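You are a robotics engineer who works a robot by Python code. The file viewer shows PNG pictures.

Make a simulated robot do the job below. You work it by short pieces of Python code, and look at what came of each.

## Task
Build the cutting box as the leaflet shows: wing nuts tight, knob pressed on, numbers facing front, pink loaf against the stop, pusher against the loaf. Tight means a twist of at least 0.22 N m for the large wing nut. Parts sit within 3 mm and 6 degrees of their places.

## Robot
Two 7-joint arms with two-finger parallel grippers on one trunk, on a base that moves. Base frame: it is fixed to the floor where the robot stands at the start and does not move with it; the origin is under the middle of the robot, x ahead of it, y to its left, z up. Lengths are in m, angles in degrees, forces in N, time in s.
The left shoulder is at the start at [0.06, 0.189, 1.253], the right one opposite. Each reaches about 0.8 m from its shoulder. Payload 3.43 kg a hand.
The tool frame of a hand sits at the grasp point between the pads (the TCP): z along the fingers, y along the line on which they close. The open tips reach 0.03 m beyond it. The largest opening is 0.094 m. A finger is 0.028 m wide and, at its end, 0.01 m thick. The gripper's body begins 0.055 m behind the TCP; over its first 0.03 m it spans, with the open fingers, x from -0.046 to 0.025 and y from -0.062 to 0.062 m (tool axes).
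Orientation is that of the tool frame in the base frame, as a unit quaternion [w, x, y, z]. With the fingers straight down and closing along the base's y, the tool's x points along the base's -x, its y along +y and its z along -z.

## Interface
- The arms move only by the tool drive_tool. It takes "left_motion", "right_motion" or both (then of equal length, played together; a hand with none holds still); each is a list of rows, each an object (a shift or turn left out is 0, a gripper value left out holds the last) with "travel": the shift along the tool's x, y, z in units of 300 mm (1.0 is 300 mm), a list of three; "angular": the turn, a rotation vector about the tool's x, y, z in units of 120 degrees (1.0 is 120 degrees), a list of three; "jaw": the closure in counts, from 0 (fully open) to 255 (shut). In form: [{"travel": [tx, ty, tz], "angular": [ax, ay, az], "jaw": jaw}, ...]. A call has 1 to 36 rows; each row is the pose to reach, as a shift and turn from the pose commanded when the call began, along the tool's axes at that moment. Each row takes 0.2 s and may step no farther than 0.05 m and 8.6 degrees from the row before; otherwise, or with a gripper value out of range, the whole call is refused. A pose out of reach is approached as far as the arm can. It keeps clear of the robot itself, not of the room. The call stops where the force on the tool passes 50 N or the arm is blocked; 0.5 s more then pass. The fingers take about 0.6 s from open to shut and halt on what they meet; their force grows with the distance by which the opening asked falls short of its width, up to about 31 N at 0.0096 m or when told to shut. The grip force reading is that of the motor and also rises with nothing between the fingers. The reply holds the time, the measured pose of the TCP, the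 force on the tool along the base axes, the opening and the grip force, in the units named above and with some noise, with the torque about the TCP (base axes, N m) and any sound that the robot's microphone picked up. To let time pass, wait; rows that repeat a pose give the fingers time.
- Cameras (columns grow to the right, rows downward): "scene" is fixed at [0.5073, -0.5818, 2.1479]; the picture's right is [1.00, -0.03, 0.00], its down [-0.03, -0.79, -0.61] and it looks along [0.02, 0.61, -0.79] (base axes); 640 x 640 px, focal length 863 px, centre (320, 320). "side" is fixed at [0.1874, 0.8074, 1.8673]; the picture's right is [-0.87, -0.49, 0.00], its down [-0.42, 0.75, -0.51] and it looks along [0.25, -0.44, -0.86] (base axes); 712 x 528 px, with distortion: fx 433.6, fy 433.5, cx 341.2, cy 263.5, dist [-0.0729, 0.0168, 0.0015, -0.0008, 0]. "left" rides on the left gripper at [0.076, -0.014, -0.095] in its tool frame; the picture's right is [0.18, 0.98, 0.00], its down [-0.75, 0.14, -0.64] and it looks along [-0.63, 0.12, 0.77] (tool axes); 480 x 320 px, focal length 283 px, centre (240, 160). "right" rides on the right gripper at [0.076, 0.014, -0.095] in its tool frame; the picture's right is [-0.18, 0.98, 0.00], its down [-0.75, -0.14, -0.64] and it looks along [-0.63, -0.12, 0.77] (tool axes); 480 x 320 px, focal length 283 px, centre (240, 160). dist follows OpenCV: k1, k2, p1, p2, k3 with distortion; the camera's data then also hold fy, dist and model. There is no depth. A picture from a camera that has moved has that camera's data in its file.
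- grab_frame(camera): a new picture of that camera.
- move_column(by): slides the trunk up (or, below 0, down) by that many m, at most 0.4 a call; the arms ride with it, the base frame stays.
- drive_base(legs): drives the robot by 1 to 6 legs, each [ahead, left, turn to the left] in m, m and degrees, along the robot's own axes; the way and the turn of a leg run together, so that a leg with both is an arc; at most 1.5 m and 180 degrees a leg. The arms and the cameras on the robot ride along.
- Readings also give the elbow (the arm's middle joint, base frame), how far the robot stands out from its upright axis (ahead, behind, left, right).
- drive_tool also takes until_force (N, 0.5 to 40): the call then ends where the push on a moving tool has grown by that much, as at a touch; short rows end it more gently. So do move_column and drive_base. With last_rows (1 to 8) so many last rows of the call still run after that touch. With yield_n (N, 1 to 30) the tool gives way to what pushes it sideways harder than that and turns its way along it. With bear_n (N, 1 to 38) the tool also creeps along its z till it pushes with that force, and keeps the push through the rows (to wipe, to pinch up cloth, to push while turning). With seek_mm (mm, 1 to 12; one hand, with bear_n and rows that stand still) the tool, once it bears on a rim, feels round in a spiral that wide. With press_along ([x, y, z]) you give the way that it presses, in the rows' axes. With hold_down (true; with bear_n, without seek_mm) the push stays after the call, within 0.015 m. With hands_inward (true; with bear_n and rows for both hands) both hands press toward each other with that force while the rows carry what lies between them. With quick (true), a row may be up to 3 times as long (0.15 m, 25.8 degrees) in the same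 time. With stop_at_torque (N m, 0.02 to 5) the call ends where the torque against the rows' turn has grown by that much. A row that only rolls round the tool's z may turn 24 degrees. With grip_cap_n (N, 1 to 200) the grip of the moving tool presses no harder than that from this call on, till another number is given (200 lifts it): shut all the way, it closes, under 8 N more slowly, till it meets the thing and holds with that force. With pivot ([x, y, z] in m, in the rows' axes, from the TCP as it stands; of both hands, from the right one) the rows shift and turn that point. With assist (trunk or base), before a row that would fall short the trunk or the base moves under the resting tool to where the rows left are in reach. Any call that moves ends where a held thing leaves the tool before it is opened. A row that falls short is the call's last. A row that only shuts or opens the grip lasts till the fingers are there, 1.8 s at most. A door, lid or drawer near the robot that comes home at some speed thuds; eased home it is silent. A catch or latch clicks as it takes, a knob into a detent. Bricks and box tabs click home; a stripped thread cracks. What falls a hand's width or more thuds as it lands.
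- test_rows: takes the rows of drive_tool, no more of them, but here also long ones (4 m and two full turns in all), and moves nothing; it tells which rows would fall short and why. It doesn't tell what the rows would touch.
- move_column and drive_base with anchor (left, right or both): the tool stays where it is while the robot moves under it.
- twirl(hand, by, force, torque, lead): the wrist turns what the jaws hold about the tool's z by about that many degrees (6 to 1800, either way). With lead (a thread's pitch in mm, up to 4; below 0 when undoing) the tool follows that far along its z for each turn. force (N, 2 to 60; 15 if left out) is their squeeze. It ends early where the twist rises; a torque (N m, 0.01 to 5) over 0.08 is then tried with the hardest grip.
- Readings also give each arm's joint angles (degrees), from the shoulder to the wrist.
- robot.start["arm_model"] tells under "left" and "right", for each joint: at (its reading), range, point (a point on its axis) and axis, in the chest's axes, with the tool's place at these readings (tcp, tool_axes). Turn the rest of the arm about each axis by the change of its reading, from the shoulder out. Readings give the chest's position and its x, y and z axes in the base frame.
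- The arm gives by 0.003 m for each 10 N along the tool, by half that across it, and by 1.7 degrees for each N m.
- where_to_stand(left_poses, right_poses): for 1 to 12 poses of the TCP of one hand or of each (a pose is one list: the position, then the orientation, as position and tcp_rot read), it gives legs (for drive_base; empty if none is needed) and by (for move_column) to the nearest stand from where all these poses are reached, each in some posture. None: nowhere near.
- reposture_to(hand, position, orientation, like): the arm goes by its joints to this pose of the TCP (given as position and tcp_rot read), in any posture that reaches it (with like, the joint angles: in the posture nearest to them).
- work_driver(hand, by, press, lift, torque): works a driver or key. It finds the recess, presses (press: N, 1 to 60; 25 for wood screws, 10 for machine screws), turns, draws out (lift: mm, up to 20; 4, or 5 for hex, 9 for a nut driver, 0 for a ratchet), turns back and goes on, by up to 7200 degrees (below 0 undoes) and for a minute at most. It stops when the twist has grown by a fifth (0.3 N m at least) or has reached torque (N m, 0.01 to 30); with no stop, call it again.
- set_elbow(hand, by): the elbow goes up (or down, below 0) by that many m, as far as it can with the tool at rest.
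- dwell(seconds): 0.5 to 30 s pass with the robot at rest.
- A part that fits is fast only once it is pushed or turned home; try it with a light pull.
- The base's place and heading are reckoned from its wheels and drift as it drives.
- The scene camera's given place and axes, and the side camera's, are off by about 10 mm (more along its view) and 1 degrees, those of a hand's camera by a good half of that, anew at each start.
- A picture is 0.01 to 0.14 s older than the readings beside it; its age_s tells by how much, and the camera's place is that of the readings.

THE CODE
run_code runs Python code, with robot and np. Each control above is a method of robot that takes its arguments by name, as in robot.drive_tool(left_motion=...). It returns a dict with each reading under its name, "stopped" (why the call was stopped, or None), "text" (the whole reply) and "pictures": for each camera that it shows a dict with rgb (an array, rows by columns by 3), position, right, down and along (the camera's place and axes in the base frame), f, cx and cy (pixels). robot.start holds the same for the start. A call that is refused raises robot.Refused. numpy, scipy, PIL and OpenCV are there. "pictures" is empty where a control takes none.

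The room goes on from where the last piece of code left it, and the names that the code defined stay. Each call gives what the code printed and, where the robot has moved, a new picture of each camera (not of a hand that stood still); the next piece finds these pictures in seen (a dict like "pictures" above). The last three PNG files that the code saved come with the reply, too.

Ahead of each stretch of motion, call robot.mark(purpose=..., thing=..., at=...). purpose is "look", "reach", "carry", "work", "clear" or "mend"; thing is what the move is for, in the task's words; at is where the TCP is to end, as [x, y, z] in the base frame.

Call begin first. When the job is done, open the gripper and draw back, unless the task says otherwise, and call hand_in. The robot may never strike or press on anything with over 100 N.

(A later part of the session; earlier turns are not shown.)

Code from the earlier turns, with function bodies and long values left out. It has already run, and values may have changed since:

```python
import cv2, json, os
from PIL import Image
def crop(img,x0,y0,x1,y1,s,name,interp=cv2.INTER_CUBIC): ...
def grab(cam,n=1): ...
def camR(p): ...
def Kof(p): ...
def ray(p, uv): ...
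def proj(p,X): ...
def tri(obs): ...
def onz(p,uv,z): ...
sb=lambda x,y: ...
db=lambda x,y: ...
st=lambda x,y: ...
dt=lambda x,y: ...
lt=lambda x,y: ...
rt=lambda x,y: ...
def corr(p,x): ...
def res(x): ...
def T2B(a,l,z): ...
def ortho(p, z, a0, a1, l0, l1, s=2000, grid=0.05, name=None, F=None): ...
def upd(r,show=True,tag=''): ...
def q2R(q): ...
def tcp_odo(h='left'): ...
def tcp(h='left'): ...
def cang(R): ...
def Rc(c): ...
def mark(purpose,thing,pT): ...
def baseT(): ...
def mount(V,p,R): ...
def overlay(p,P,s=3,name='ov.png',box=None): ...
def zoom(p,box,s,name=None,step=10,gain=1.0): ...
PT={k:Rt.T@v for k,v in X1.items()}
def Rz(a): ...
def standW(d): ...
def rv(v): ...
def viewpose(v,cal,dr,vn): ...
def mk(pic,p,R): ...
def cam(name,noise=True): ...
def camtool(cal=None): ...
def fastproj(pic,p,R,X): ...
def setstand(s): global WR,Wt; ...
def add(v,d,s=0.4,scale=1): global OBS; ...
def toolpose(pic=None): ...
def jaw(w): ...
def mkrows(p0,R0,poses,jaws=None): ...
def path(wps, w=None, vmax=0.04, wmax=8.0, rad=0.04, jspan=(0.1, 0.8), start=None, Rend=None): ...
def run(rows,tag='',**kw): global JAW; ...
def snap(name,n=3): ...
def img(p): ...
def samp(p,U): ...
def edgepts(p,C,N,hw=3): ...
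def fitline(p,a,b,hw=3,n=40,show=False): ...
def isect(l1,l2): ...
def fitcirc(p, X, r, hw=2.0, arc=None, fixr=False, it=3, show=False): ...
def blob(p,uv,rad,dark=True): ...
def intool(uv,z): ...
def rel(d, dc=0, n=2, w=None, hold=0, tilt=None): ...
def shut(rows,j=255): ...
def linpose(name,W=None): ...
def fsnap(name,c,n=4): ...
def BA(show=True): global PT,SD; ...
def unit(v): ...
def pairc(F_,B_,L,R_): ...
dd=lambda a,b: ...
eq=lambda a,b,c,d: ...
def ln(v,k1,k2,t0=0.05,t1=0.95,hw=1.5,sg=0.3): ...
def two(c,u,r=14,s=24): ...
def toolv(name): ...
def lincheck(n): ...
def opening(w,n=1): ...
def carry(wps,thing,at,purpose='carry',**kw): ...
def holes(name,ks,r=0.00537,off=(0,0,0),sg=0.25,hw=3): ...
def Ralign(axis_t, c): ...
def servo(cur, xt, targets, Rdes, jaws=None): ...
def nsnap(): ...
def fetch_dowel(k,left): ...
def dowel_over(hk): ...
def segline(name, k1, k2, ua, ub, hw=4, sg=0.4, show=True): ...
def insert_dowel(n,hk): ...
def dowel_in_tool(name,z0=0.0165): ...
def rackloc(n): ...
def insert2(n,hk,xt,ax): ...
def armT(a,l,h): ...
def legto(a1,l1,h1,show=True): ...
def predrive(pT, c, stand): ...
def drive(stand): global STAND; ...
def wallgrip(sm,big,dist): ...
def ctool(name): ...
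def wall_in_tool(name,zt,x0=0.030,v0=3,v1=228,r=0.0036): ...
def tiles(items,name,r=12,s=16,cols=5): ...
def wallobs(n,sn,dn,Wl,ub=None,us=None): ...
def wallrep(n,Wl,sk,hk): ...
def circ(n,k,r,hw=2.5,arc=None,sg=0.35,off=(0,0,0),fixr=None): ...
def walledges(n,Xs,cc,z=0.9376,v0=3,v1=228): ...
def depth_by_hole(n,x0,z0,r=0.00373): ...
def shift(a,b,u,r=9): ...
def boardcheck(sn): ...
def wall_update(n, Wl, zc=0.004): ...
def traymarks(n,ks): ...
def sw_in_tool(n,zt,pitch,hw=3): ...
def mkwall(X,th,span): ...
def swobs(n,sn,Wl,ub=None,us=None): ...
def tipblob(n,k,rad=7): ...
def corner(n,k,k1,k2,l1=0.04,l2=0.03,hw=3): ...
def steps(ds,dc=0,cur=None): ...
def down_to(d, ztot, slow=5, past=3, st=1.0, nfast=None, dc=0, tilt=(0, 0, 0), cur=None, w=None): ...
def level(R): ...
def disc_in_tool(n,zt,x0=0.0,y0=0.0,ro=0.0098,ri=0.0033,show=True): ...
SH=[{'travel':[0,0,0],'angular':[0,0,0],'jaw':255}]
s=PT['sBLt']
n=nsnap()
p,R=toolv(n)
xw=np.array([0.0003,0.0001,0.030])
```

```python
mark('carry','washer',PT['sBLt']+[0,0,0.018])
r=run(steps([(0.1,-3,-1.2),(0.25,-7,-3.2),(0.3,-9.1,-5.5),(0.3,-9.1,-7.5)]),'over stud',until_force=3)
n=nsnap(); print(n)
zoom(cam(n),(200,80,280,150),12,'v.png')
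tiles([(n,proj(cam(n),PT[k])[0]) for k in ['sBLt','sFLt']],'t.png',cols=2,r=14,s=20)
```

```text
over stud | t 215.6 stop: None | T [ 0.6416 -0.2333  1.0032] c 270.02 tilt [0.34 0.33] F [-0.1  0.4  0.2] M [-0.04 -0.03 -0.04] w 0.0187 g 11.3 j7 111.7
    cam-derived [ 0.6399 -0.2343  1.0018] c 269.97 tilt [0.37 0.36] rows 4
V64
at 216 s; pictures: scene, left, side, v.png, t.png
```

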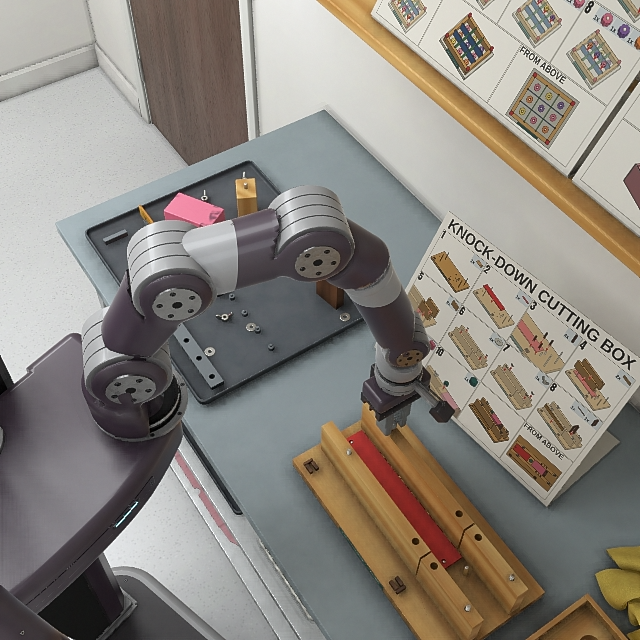

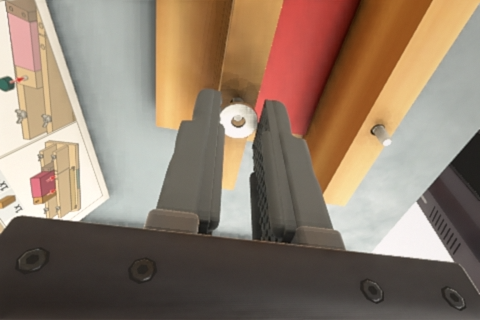

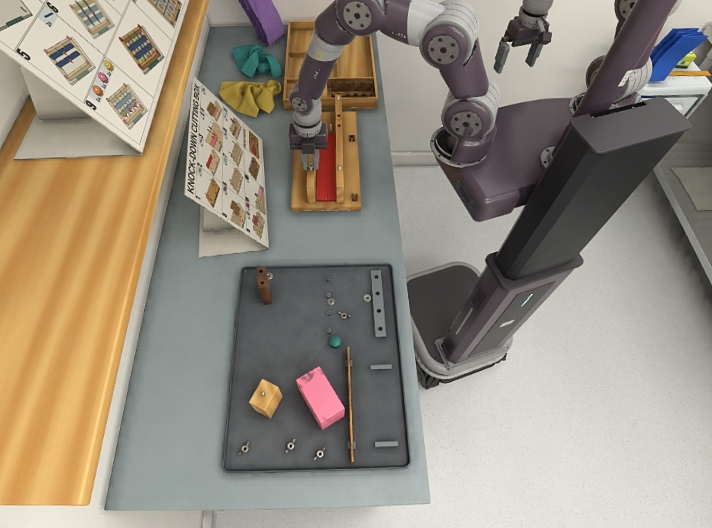

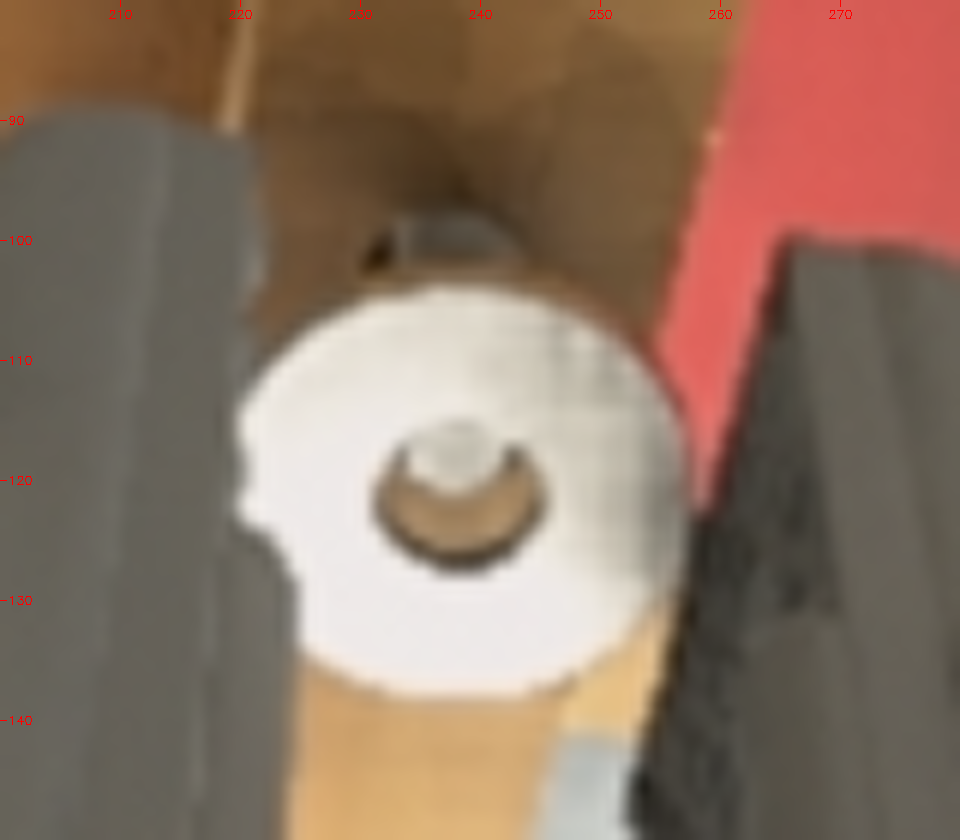

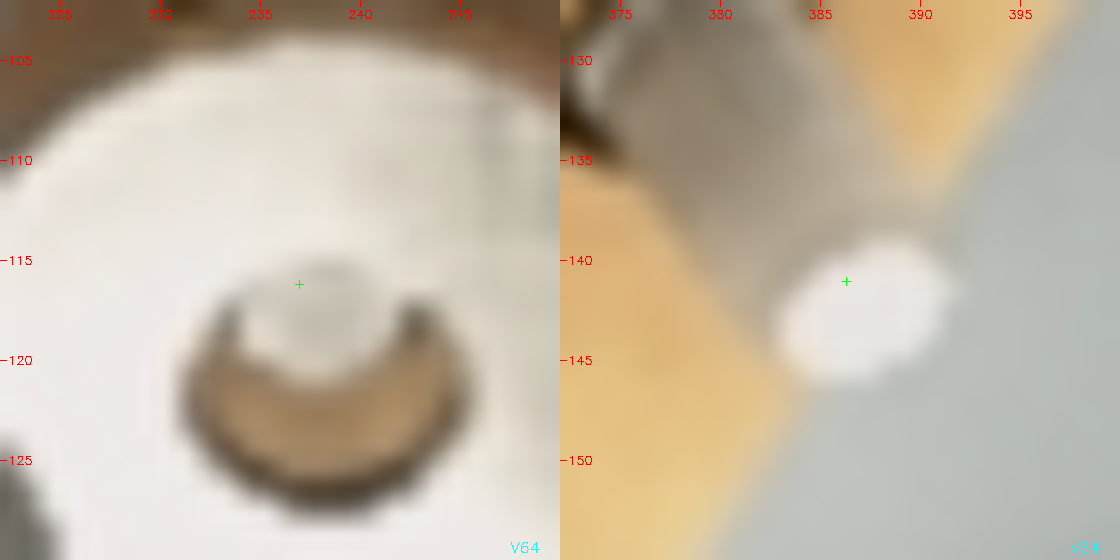

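```python
add(n,{'sBLt':(238.0,117.7),'sFLt':(387.2,142.6)},0.4); BA(show=False)
p,R=toolv(n); print((p+R@xw-PT['sBLt'])*1e3)
r=run(steps([(0,0,-z) for z in [1.5,3,4.5,7,10,12,13,14,15,16,17]]),'washer down',until_force=3)
n=nsnap(); print(n); p,R=toolpose(); print('washer bottom',p+R@xw)
zoom(cam(n),(200,80,280,150),12,'v.png')
```

```text
[-0.174  -0.1377  1.859 ]
washer down | t 217.2 stop: stopped in row 6 (left hand): the force on the tool changed by as much as was asked; the commanded pose now lies on the row's line, as far along as the tool got | T [ 0.6414 -0.2337  0.9982] c 270.02 tilt [0.34 0.33] F [ 0.6 -1.2 -0.2] M [-0.03 -0.01  0.01] w 0.0187 g 11.8 j7 111.6
    ["stopped in row 6 (left hand): the force on the tool changed by as much as was asked; the commanded pose now lies on the row's line, as far along as the tool got"]
    cam-derived [ 0.6398 -0.2349  0.9954] c 269.94 tilt [0.41 0.19] rows 11
V65
washer bottom [ 0.6399 -0.2351  0.9654]
at 217 s; pictures: scene, left, side, v.png
```

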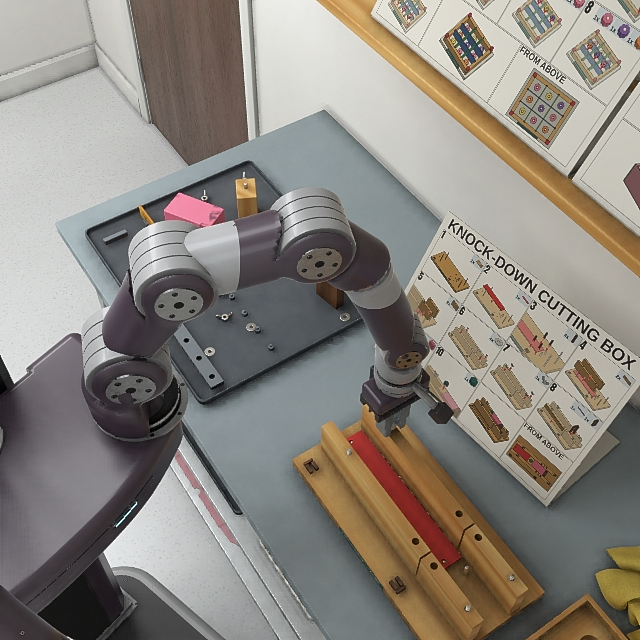

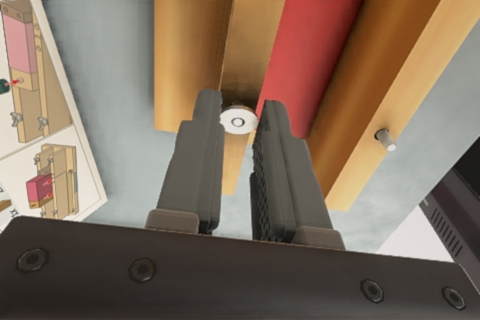

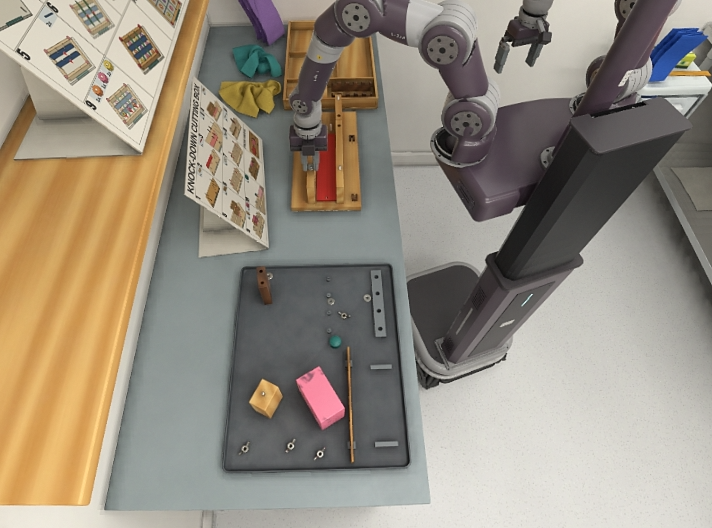

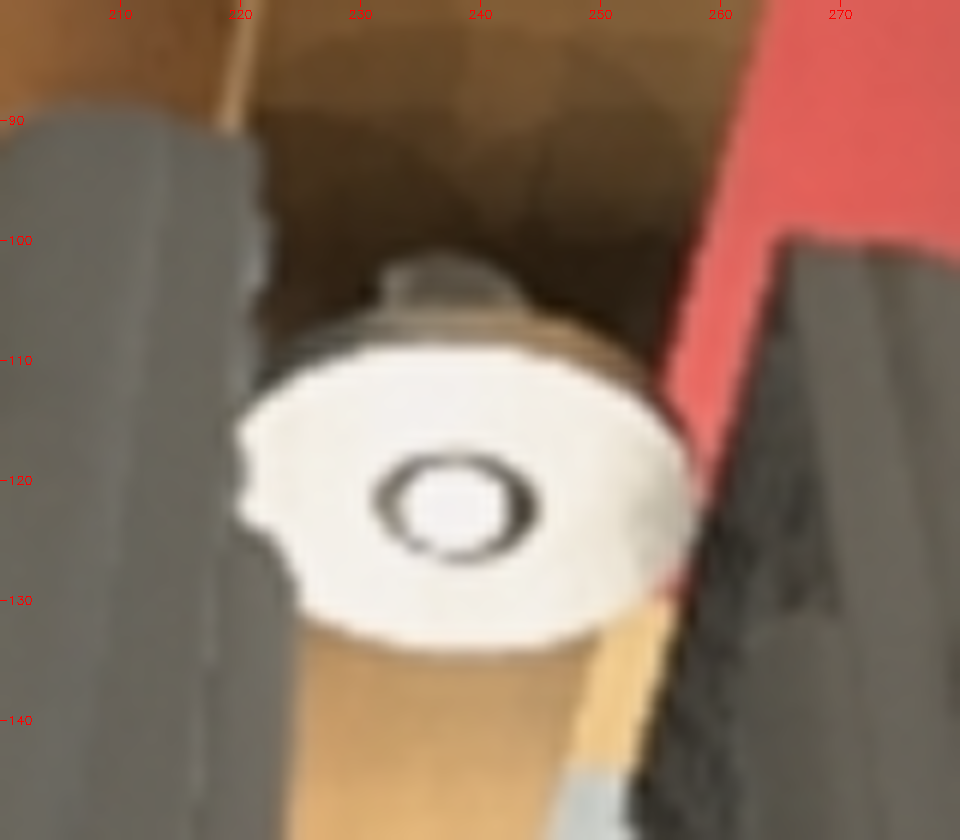

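```python
r=run(steps([(0,-0.7,-0.3),(0,-0.7,-1.2),(0,-0.7,-2.2)]),'ease',until_force=3)
n=nsnap(); a=zoom(cam(n),(200,80,280,150),9)
mark('clear','washer',PT['sBLt']+[0,0,0.026])
r=run(opening(0.028),'open')
n=nsnap(); print(n); b=zoom(cam(n),(200,80,280,150),9); Image.fromarray(np.hstack([a,b])).save('v.png')
```

```text
ease | t 218.0 stop: None | T [ 0.641  -0.2329  0.9964] c 270.02 tilt [0.18 0.37] F [ 0.4 -1.  -0.9] M [-0.01 -0.03  0.01] w 0.0187 g 11.4 j7 111.6
    cam-derived [ 0.6403 -0.235   0.9948] c 270.07 tilt [0.24 0.27] rows 3
open | t 218.7 stop: None | T [ 0.6419 -0.2338  0.9959] c 270.02 tilt [0.18 0.37] F [ 1.   1.2 -0.4] M [-0.02  0.02  0.01] w 0.0279 g 0.1 j7 111.6
    cam-derived [ 0.6395 -0.2352  0.9941] c 269.96 tilt [0.24 0.24] rows 1
V67
at 219 s; pictures: scene, left, side, v.png
```

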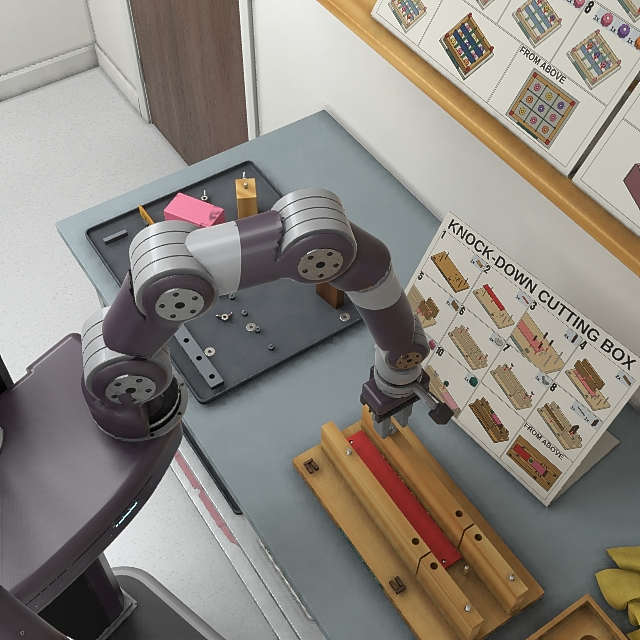

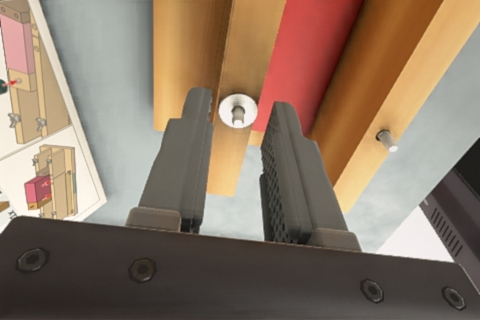

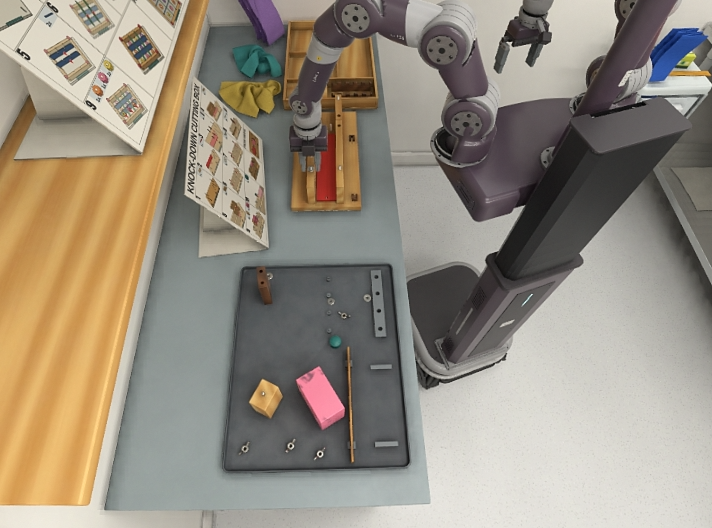

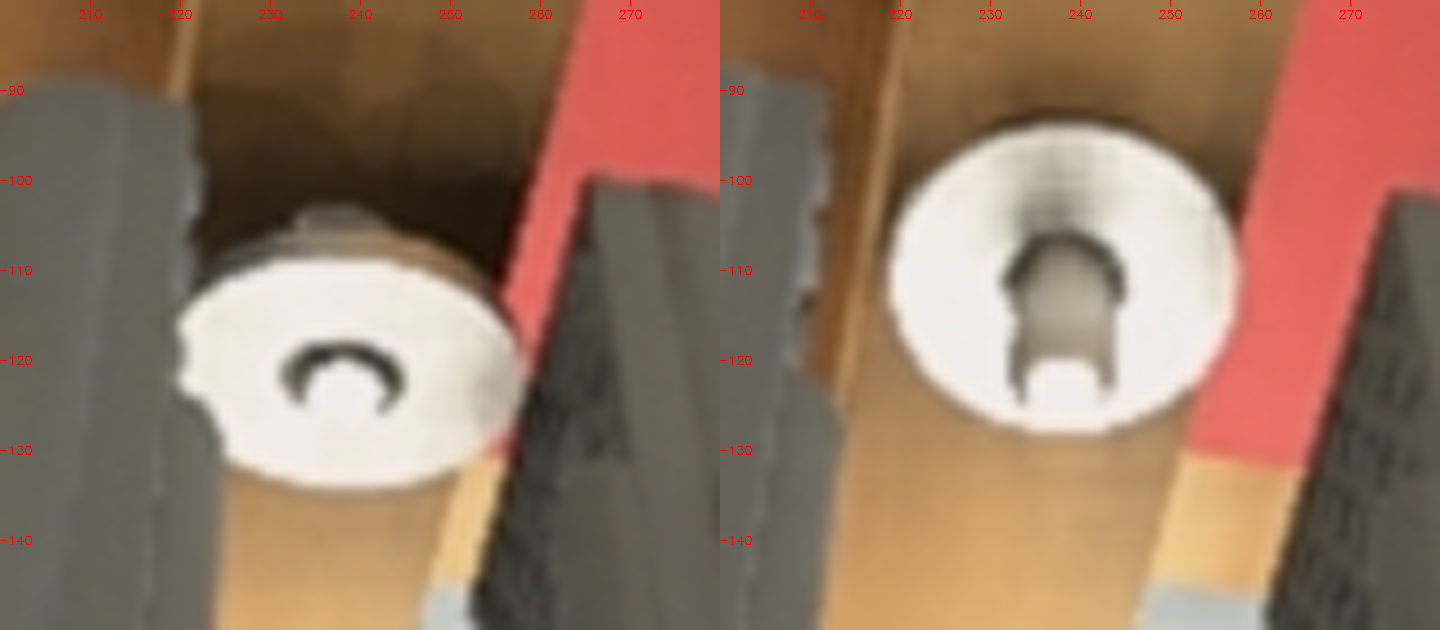

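```python
for v in ['V65','V66','V67']:
    u=tipblob(v,'sFLt',7); print(v,u)
tiles([(v,tipblob(v,'sFLt',7)) for v in ['V65','V66','V67']]+[(v,(238,123)) for v in ['V65','V66','V67']],'t.png',cols=3,r=12,s=18)
```

```text
V65 [391.7683 148.0335]
V66 [392.8078 149.561 ]
V67 [393.094  149.3003]
at 219 s; pictures: t.png
```

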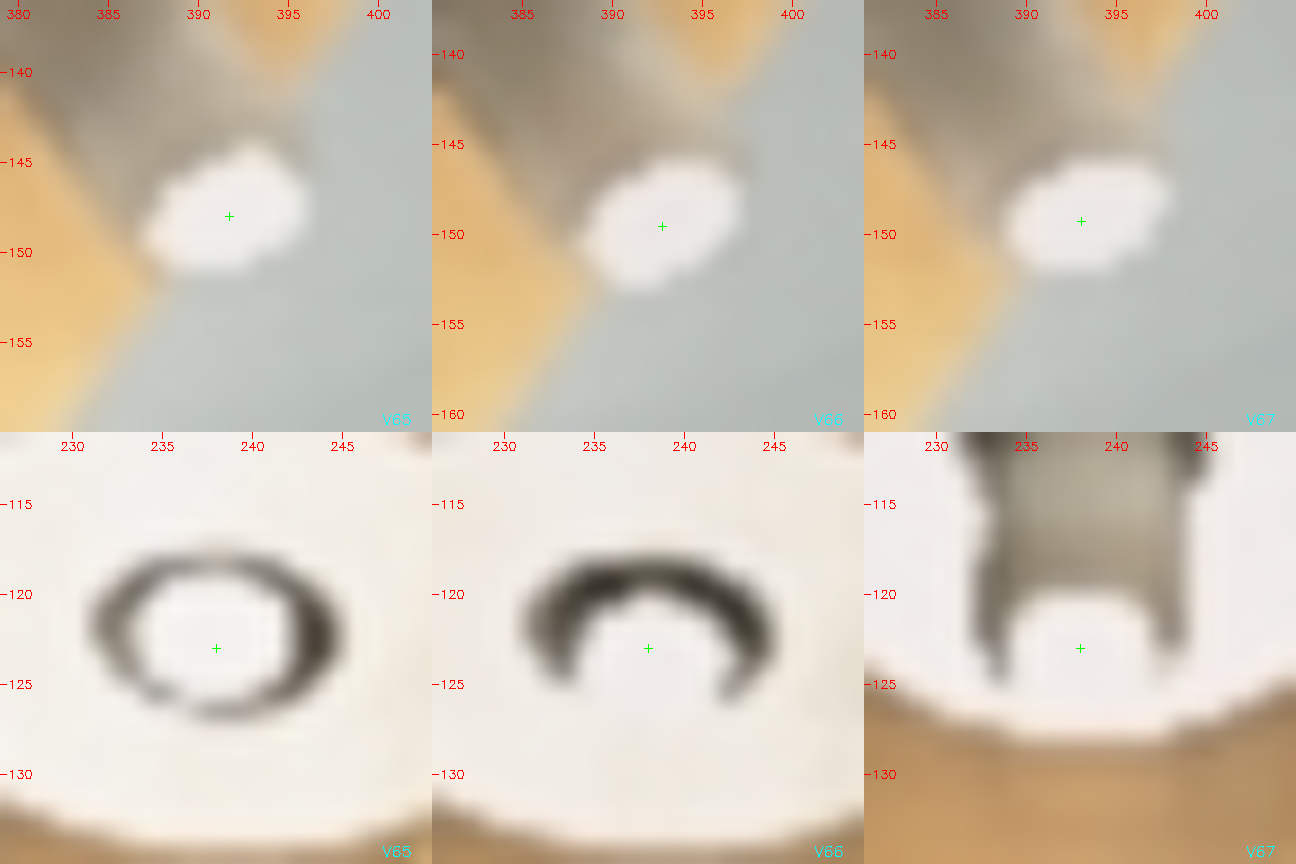

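```python
add('V65',{'sFLt':(391.8,148.0),'sBLt':(237.8,122.3)},0.3); add('V66',{'sFLt':(392.8,149.5),'sBLt':(238.3,123.7)},0.35); add('V67',{'sFLt':(393.1,149.2),'sBLt':(238.1,123.3)},0.35)
for v in ['V64','V65','V66','V67']: segline(v,'c_BL','c_BR',('v',5),('v',120),show=False)
BA(show=False)
for v in ['V63','V64','V65','V66','V67']:
    p,R=toolv(v); print(v,p,'stud in tool',(R.T@(PT['sBLt']-p))*1e3)
c=cam('V67')
for z in [0.9585,0.9595,0.9605]: fitcirc(c,[PT['sBLt'][0],PT['sBLt'][1],z],0.0098,hw=4,show=True)
print(PT['sBLt'],PT['sFLt'])
```

```text
V63 [ 0.6404 -0.2255  1.0093] stud in tool [ 9.4405 -0.1257 39.8748]
V64 [ 0.6405 -0.2348  1.0013] stud in tool [ 0.1833 -0.0966 31.8873]
V65 [ 0.6403 -0.2341  0.9959] stud in tool [ 0.7633 -0.2775 26.4911]
V66 [ 0.6407 -0.2342  0.9948] stud in tool [ 0.6841  0.0188 25.4285]
V67 [ 0.6404 -0.2339  0.9945] stud in tool [ 1.0083 -0.2063 25.1157]
circ [ 0.6407 -0.2348  0.9585] d 19.63 mm mad 0.05 mm
circ [ 0.6408 -0.2354  0.9595] d 19.47 mm mad 0.05 mm
circ [ 0.6409 -0.236   0.9605] d 19.32 mm mad 0.05 mm
[ 0.6408 -0.2348  0.9694] [ 0.5599 -0.2346  0.9693]
at 219 s; pictures: none, as the robot has not moved
```

```python
w2=PT['w2']; print(w2, [ (k,PT[k]) for k in ['g1','g2','g3']])
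p,R=toolpose()
r=carry([(p[0],p[1],1.025,270),(w2[0],w2[1]-0.03,1.01,288),(w2[0]-0.001,w2[1]+0.003,0.930,288)],'washer',np.array([w2[0],w2[1],0.894]),purpose='reach',w=0.031,rad=0.05,jspan=(0.2,0.7))
n=nsnap(); print(n)
Image.fromarray(cv2.resize(cam(n)['rgb'],None,fx=3,fy=3,interpolation=cv2.INTER_CUBIC)).save('v.png')
```

```text
[0.5902 0.128  0.8654] [('g1', array([0.595 , 0.2094, 0.8695])), ('g2', array([0.5955, 0.1613, 0.8697])), ('g3', array([0.5956, 0.1135, 0.8707]))]
reach washer | t 222.4 stop: None | T [0.5893 0.1337 0.9321] c 287.98 tilt [ 0.16 -0.02] F [ 0.6 -0.7 -1. ] M [ 0.02  0.01 -0.01] w 0.03 g 0.0 j7 68.5
    cam-derived [0.5892 0.1316 0.9304] c 288.03 tilt [ 0.22 -0.06] rows 14
V68
at 222 s; pictures: scene, left, side, v.png
```

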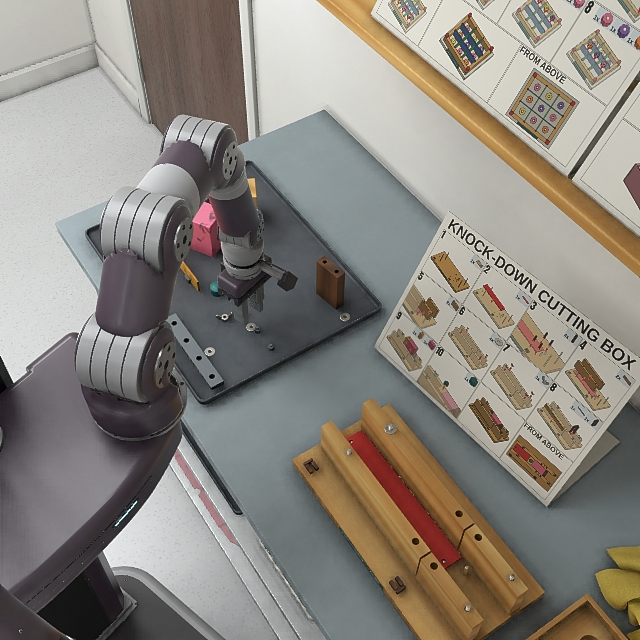

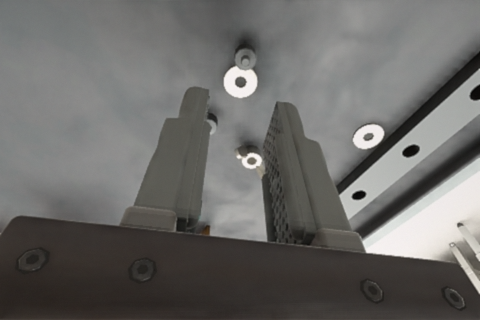

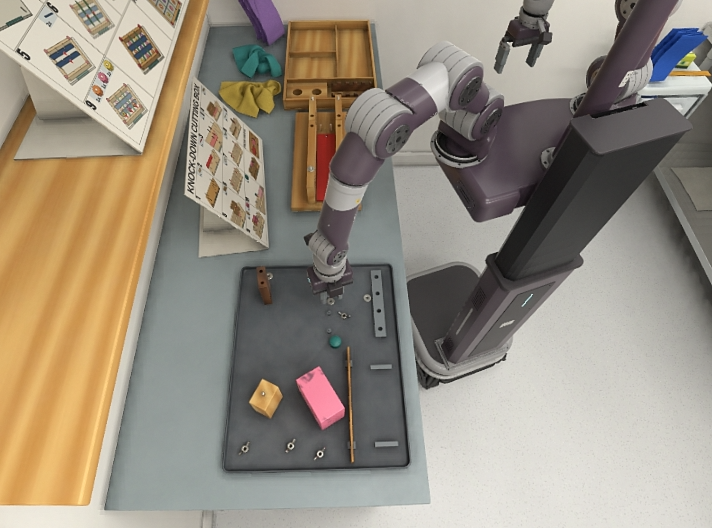

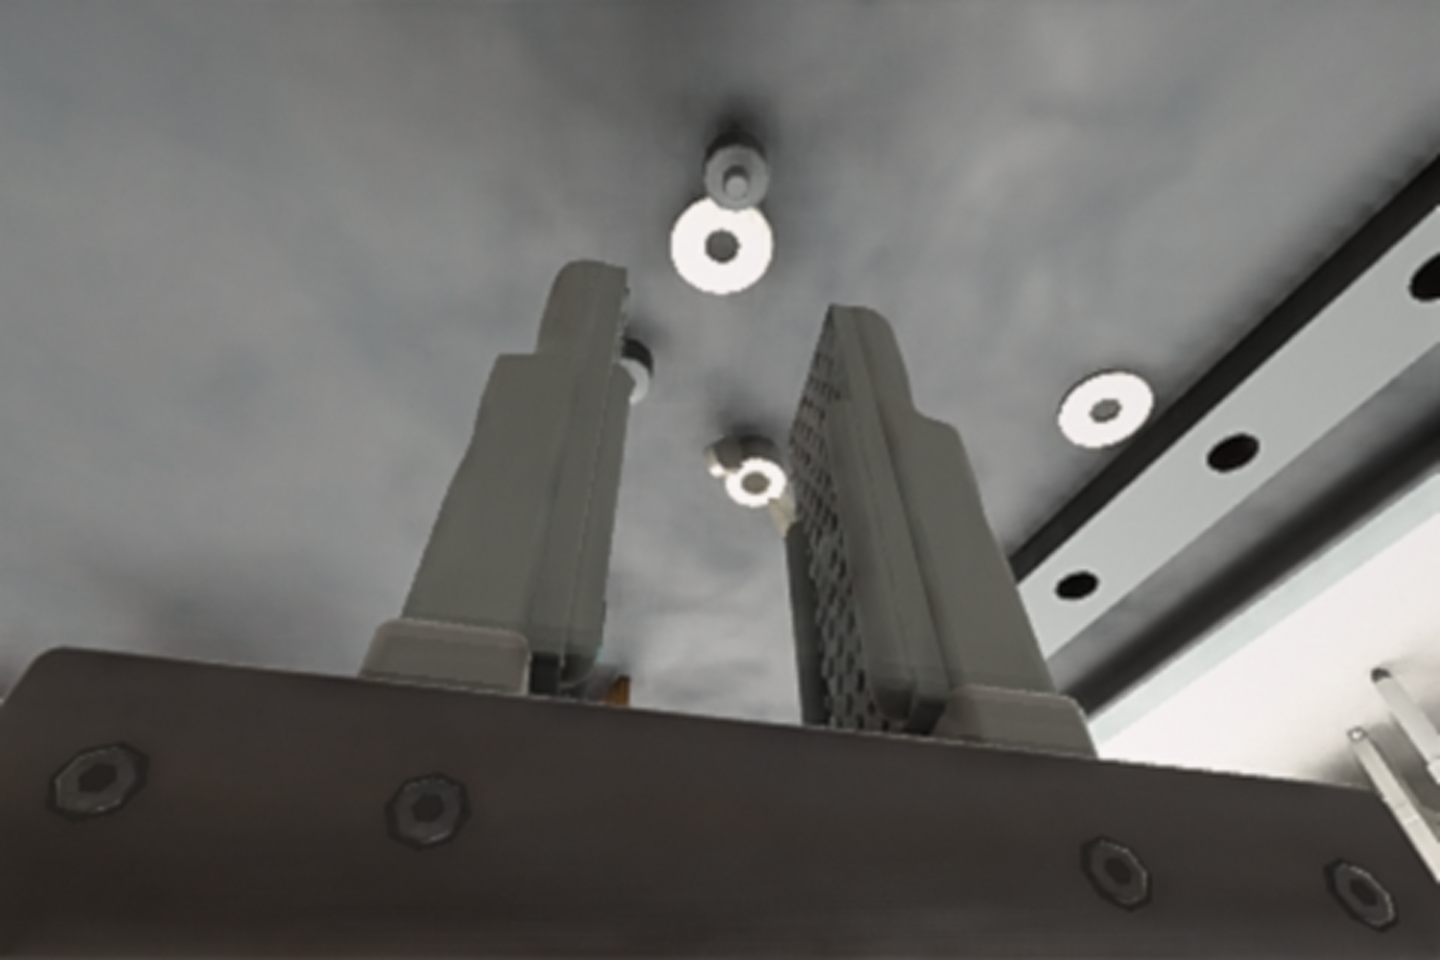

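```python
circ(n,'w2',0.0098,hw=4,sg=0.3); circ(n,'w3',0.0098,hw=4,sg=0.3); traymarks(n,['rdw2','rdw3','rdw4'][:0])
BA(show=False)
p,R=toolv(n); print(p,'w2 in tool',R.T@(PT['w2']-p),PT['w2'],PT['w3'])
c=cam(n); u,X,rr=fitcirc(c,onz(c,(245.5,58.5),0.869),0.006,hw=2.5,show=True); print('pedestal in tool',R.T@(X-p))
print({k:PT[k] for k in ['rkFL','rkFR','rdw1','rdw2','rdw3','rdw4']})
a=zoom(c,(220,125,285,190),12,gain=1.3); b=zoom(c,(335,100,400,165),12,gain=1.3); Image.fromarray(np.hstack([a,b])).save('v.png')
```

```text
circ [0.5899 0.1276 0.8654] d 19.66 mm mad 0.07 mm
circ [0.4964 0.1201 0.8654] d 19.92 mm mad 0.07 mm
[0.5895 0.132  0.9303] w2 in tool [0.0039 0.0008 0.0649] [0.5902 0.128  0.8654] [0.4967 0.1205 0.8654]
circ [0.5949 0.1141 0.869 ] d 11.58 mm mad 0.11 mm
pedestal in tool [0.0186 0.0006 0.0613]
{'rkFL': array([0.4567, 0.2282, 0.8737]), 'rkFR': array([0.458 , 0.0446, 0.8737]), 'rdw1': array([0.4702, 0.2087, 0.8737]), 'rdw2': array([0.4704, 0.1607, 0.8737]), 'rdw3': array([0.4707, 0.1128, 0.8737]), 'rdw4': array([0.471 , 0.0648, 0.8737])}
at 222 s; pictures: v.png
```

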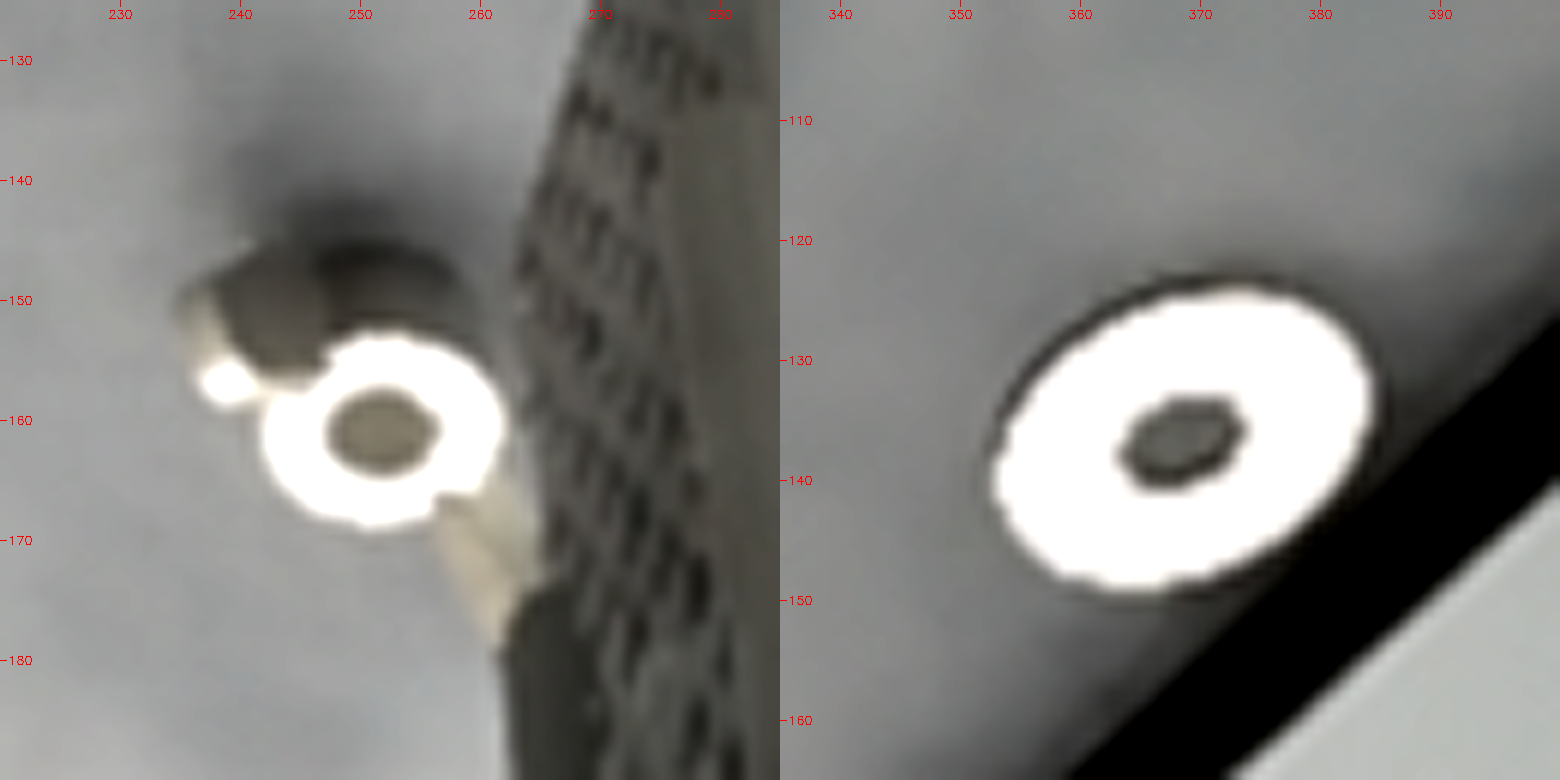

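```python
d=(PT['w2']-p)[:2]*1e3-R[:2,0]*0.8; print(d)
mark('reach','washer',np.array([PT['w2'][0],PT['w2'][1],0.893]))
r=run(down_to(d,(p[2]-0.8935)*1e3,slow=4,past=3,tilt=level(R)),'down',until_force=3)
n=nsnap(); X=disc_in_tool(n,0.028); p,R=toolpose()
if r['stopped'] and abs(p[2]-0.8935)<0.002 and abs(X[1])<0.003 and abs(X[0])<0.004:
    r=run(SH,'grip washer',grip_cap_n=16); n=nsnap(); print(n); Xw=disc_in_tool(n,0.028)
zoom(cam(n),(170,60,320,170),8,'v.png')
```

```text
[ 0.4801 -3.2788]
down | t 225.8 stop: stopped in row 14 (left hand): the force on the tool changed by as much as was asked; the commanded pose now lies on the row's line, as far along as the tool got | T [0.5906 0.1294 0.8953] c 287.97 tilt [-0.32  0.03] F [0.  0.  0.2] M [-0.03  0.02 -0.01] w 0.03 g 0.0 j7 71.1
    ["stopped in row 14 (left hand): the force on the tool changed by as much as was asked; the commanded pose now lies on the row's line, as far along as the tool got"]
    cam-derived [0.5902 0.1285 0.8951] c 288.05 tilt [-0.32  0.13] rows 14
circ [ 0.0003 -0.0004  0.028 ] d 19.51 mm mad 0.06 mm
circ [ 0.0005 -0.0005  0.028 ] d 6.54 mm mad 0.05 mm
grip washer | t 226.8 stop: None | T [0.5909 0.1296 0.8953] c 287.97 tilt [-0.48  0.05] F [ 0.4 -0.   0. ] M [ 0.   -0.01  0.  ] w 0.0175 g 15.1 j7 71.2
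    cam-derived [0.5909 0.1288 0.8941] c 288.00 tilt [-0.53  0.05] rows 1
V70
circ [0.0006 0.0001 0.028 ] d 19.38 mm mad 0.11 mm
circ [ 0.0006 -0.      0.028 ] d 6.61 mm mad 0.05 mm
at 227 s; pictures: scene, left, side, v.png
```

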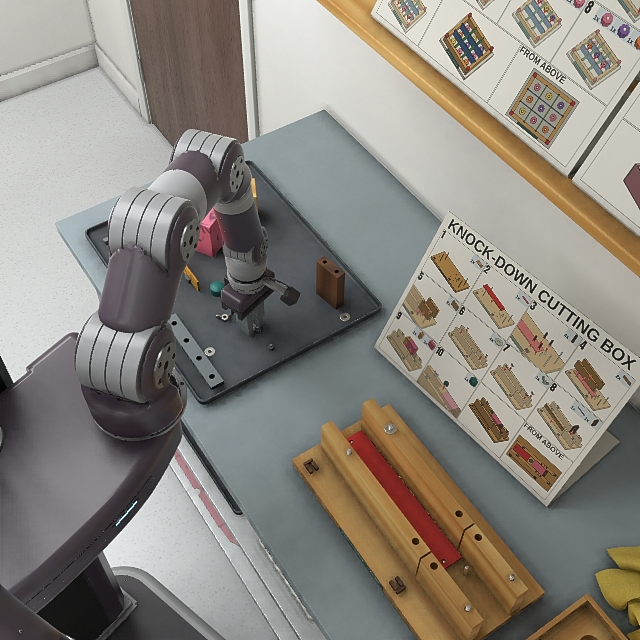

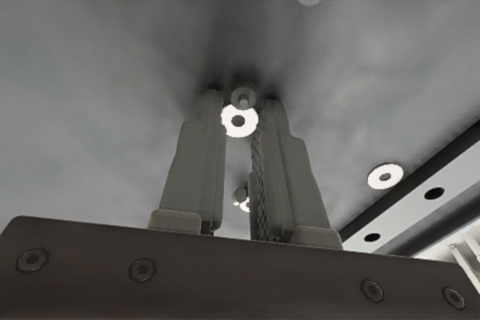

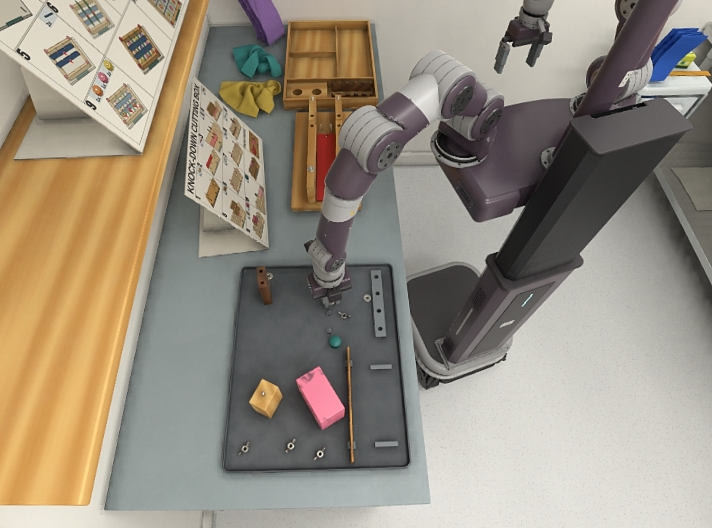

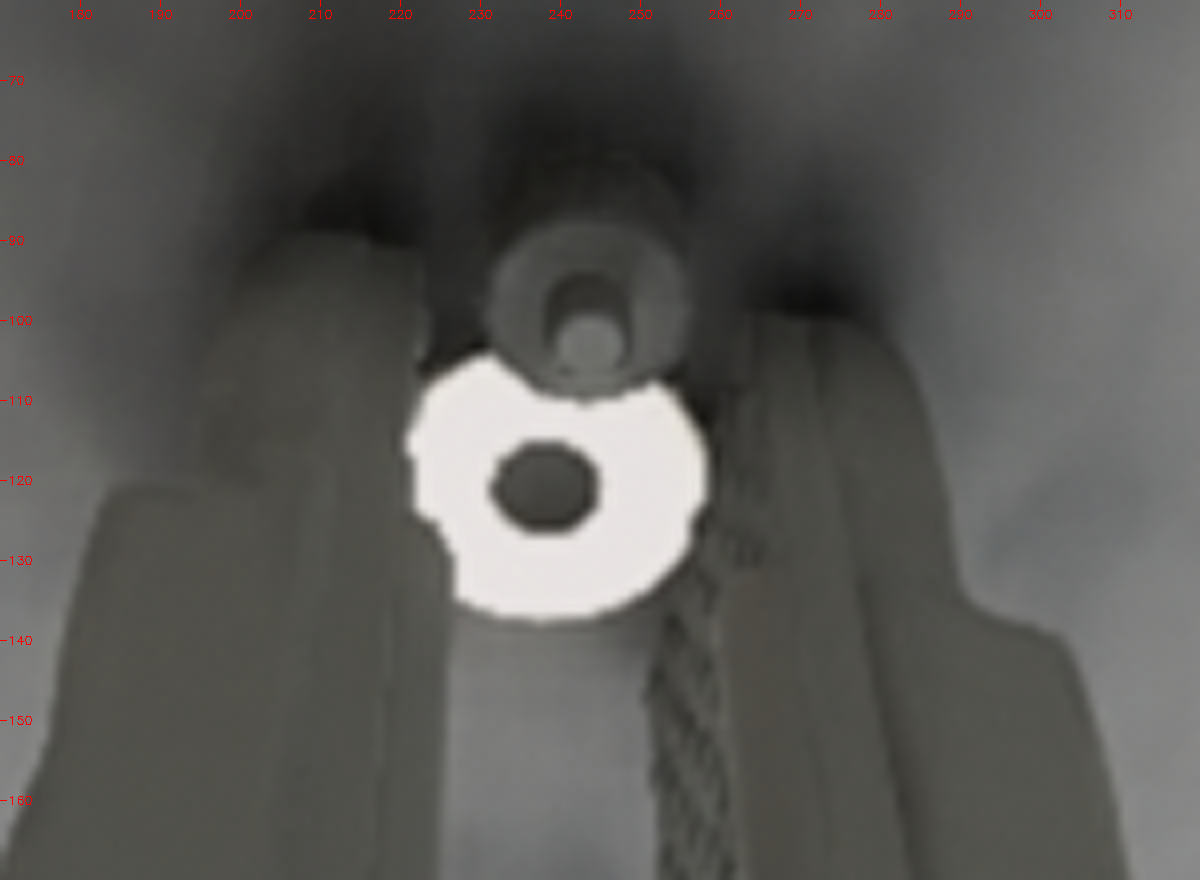

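```python
s=PT['sFLt']; p,R=toolpose()
r=carry([(p[0]-0.003,p[1]+0.010,1.03,288),(s[0],s[1]+0.05,1.03,270),(s[0],s[1]+0.010,1.012,270)],'washer',np.array([s[0],s[1],0.988]),rad=0.05)
n=nsnap(); print(n); Xw=disc_in_tool(n,0.028)
Image.fromarray(cv2.resize(cam(n)['rgb'],None,fx=3,fy=3,interpolation=cv2.INTER_CUBIC)).save('v.png')
tiles([(n,proj(cam(n),PT[k])[0]) for k in ['sBLt','sFLt']],'t.png',cols=2,r=14,s=20)
```

```text
carry washer | t 230.9 stop: None | T [ 0.5606 -0.2248  1.0118] c 270.27 tilt [0.51 0.03] F [ 0.1  0.2 -0.3] M [-0.   -0.01 -0.02] w 0.0173 g 15.0 j7 115.5
    cam-derived [ 0.5584 -0.2261  1.0097] c 270.14 tilt [ 0.32 -0.02] rows 15
V71
circ [0.0005 0.     0.028 ] d 19.12 mm mad 0.17 mm
circ [0.0007 0.0001 0.028 ] d 7.00 mm mad 0.05 mm
at 231 s; pictures: scene, left, side, v.png, t.png
```

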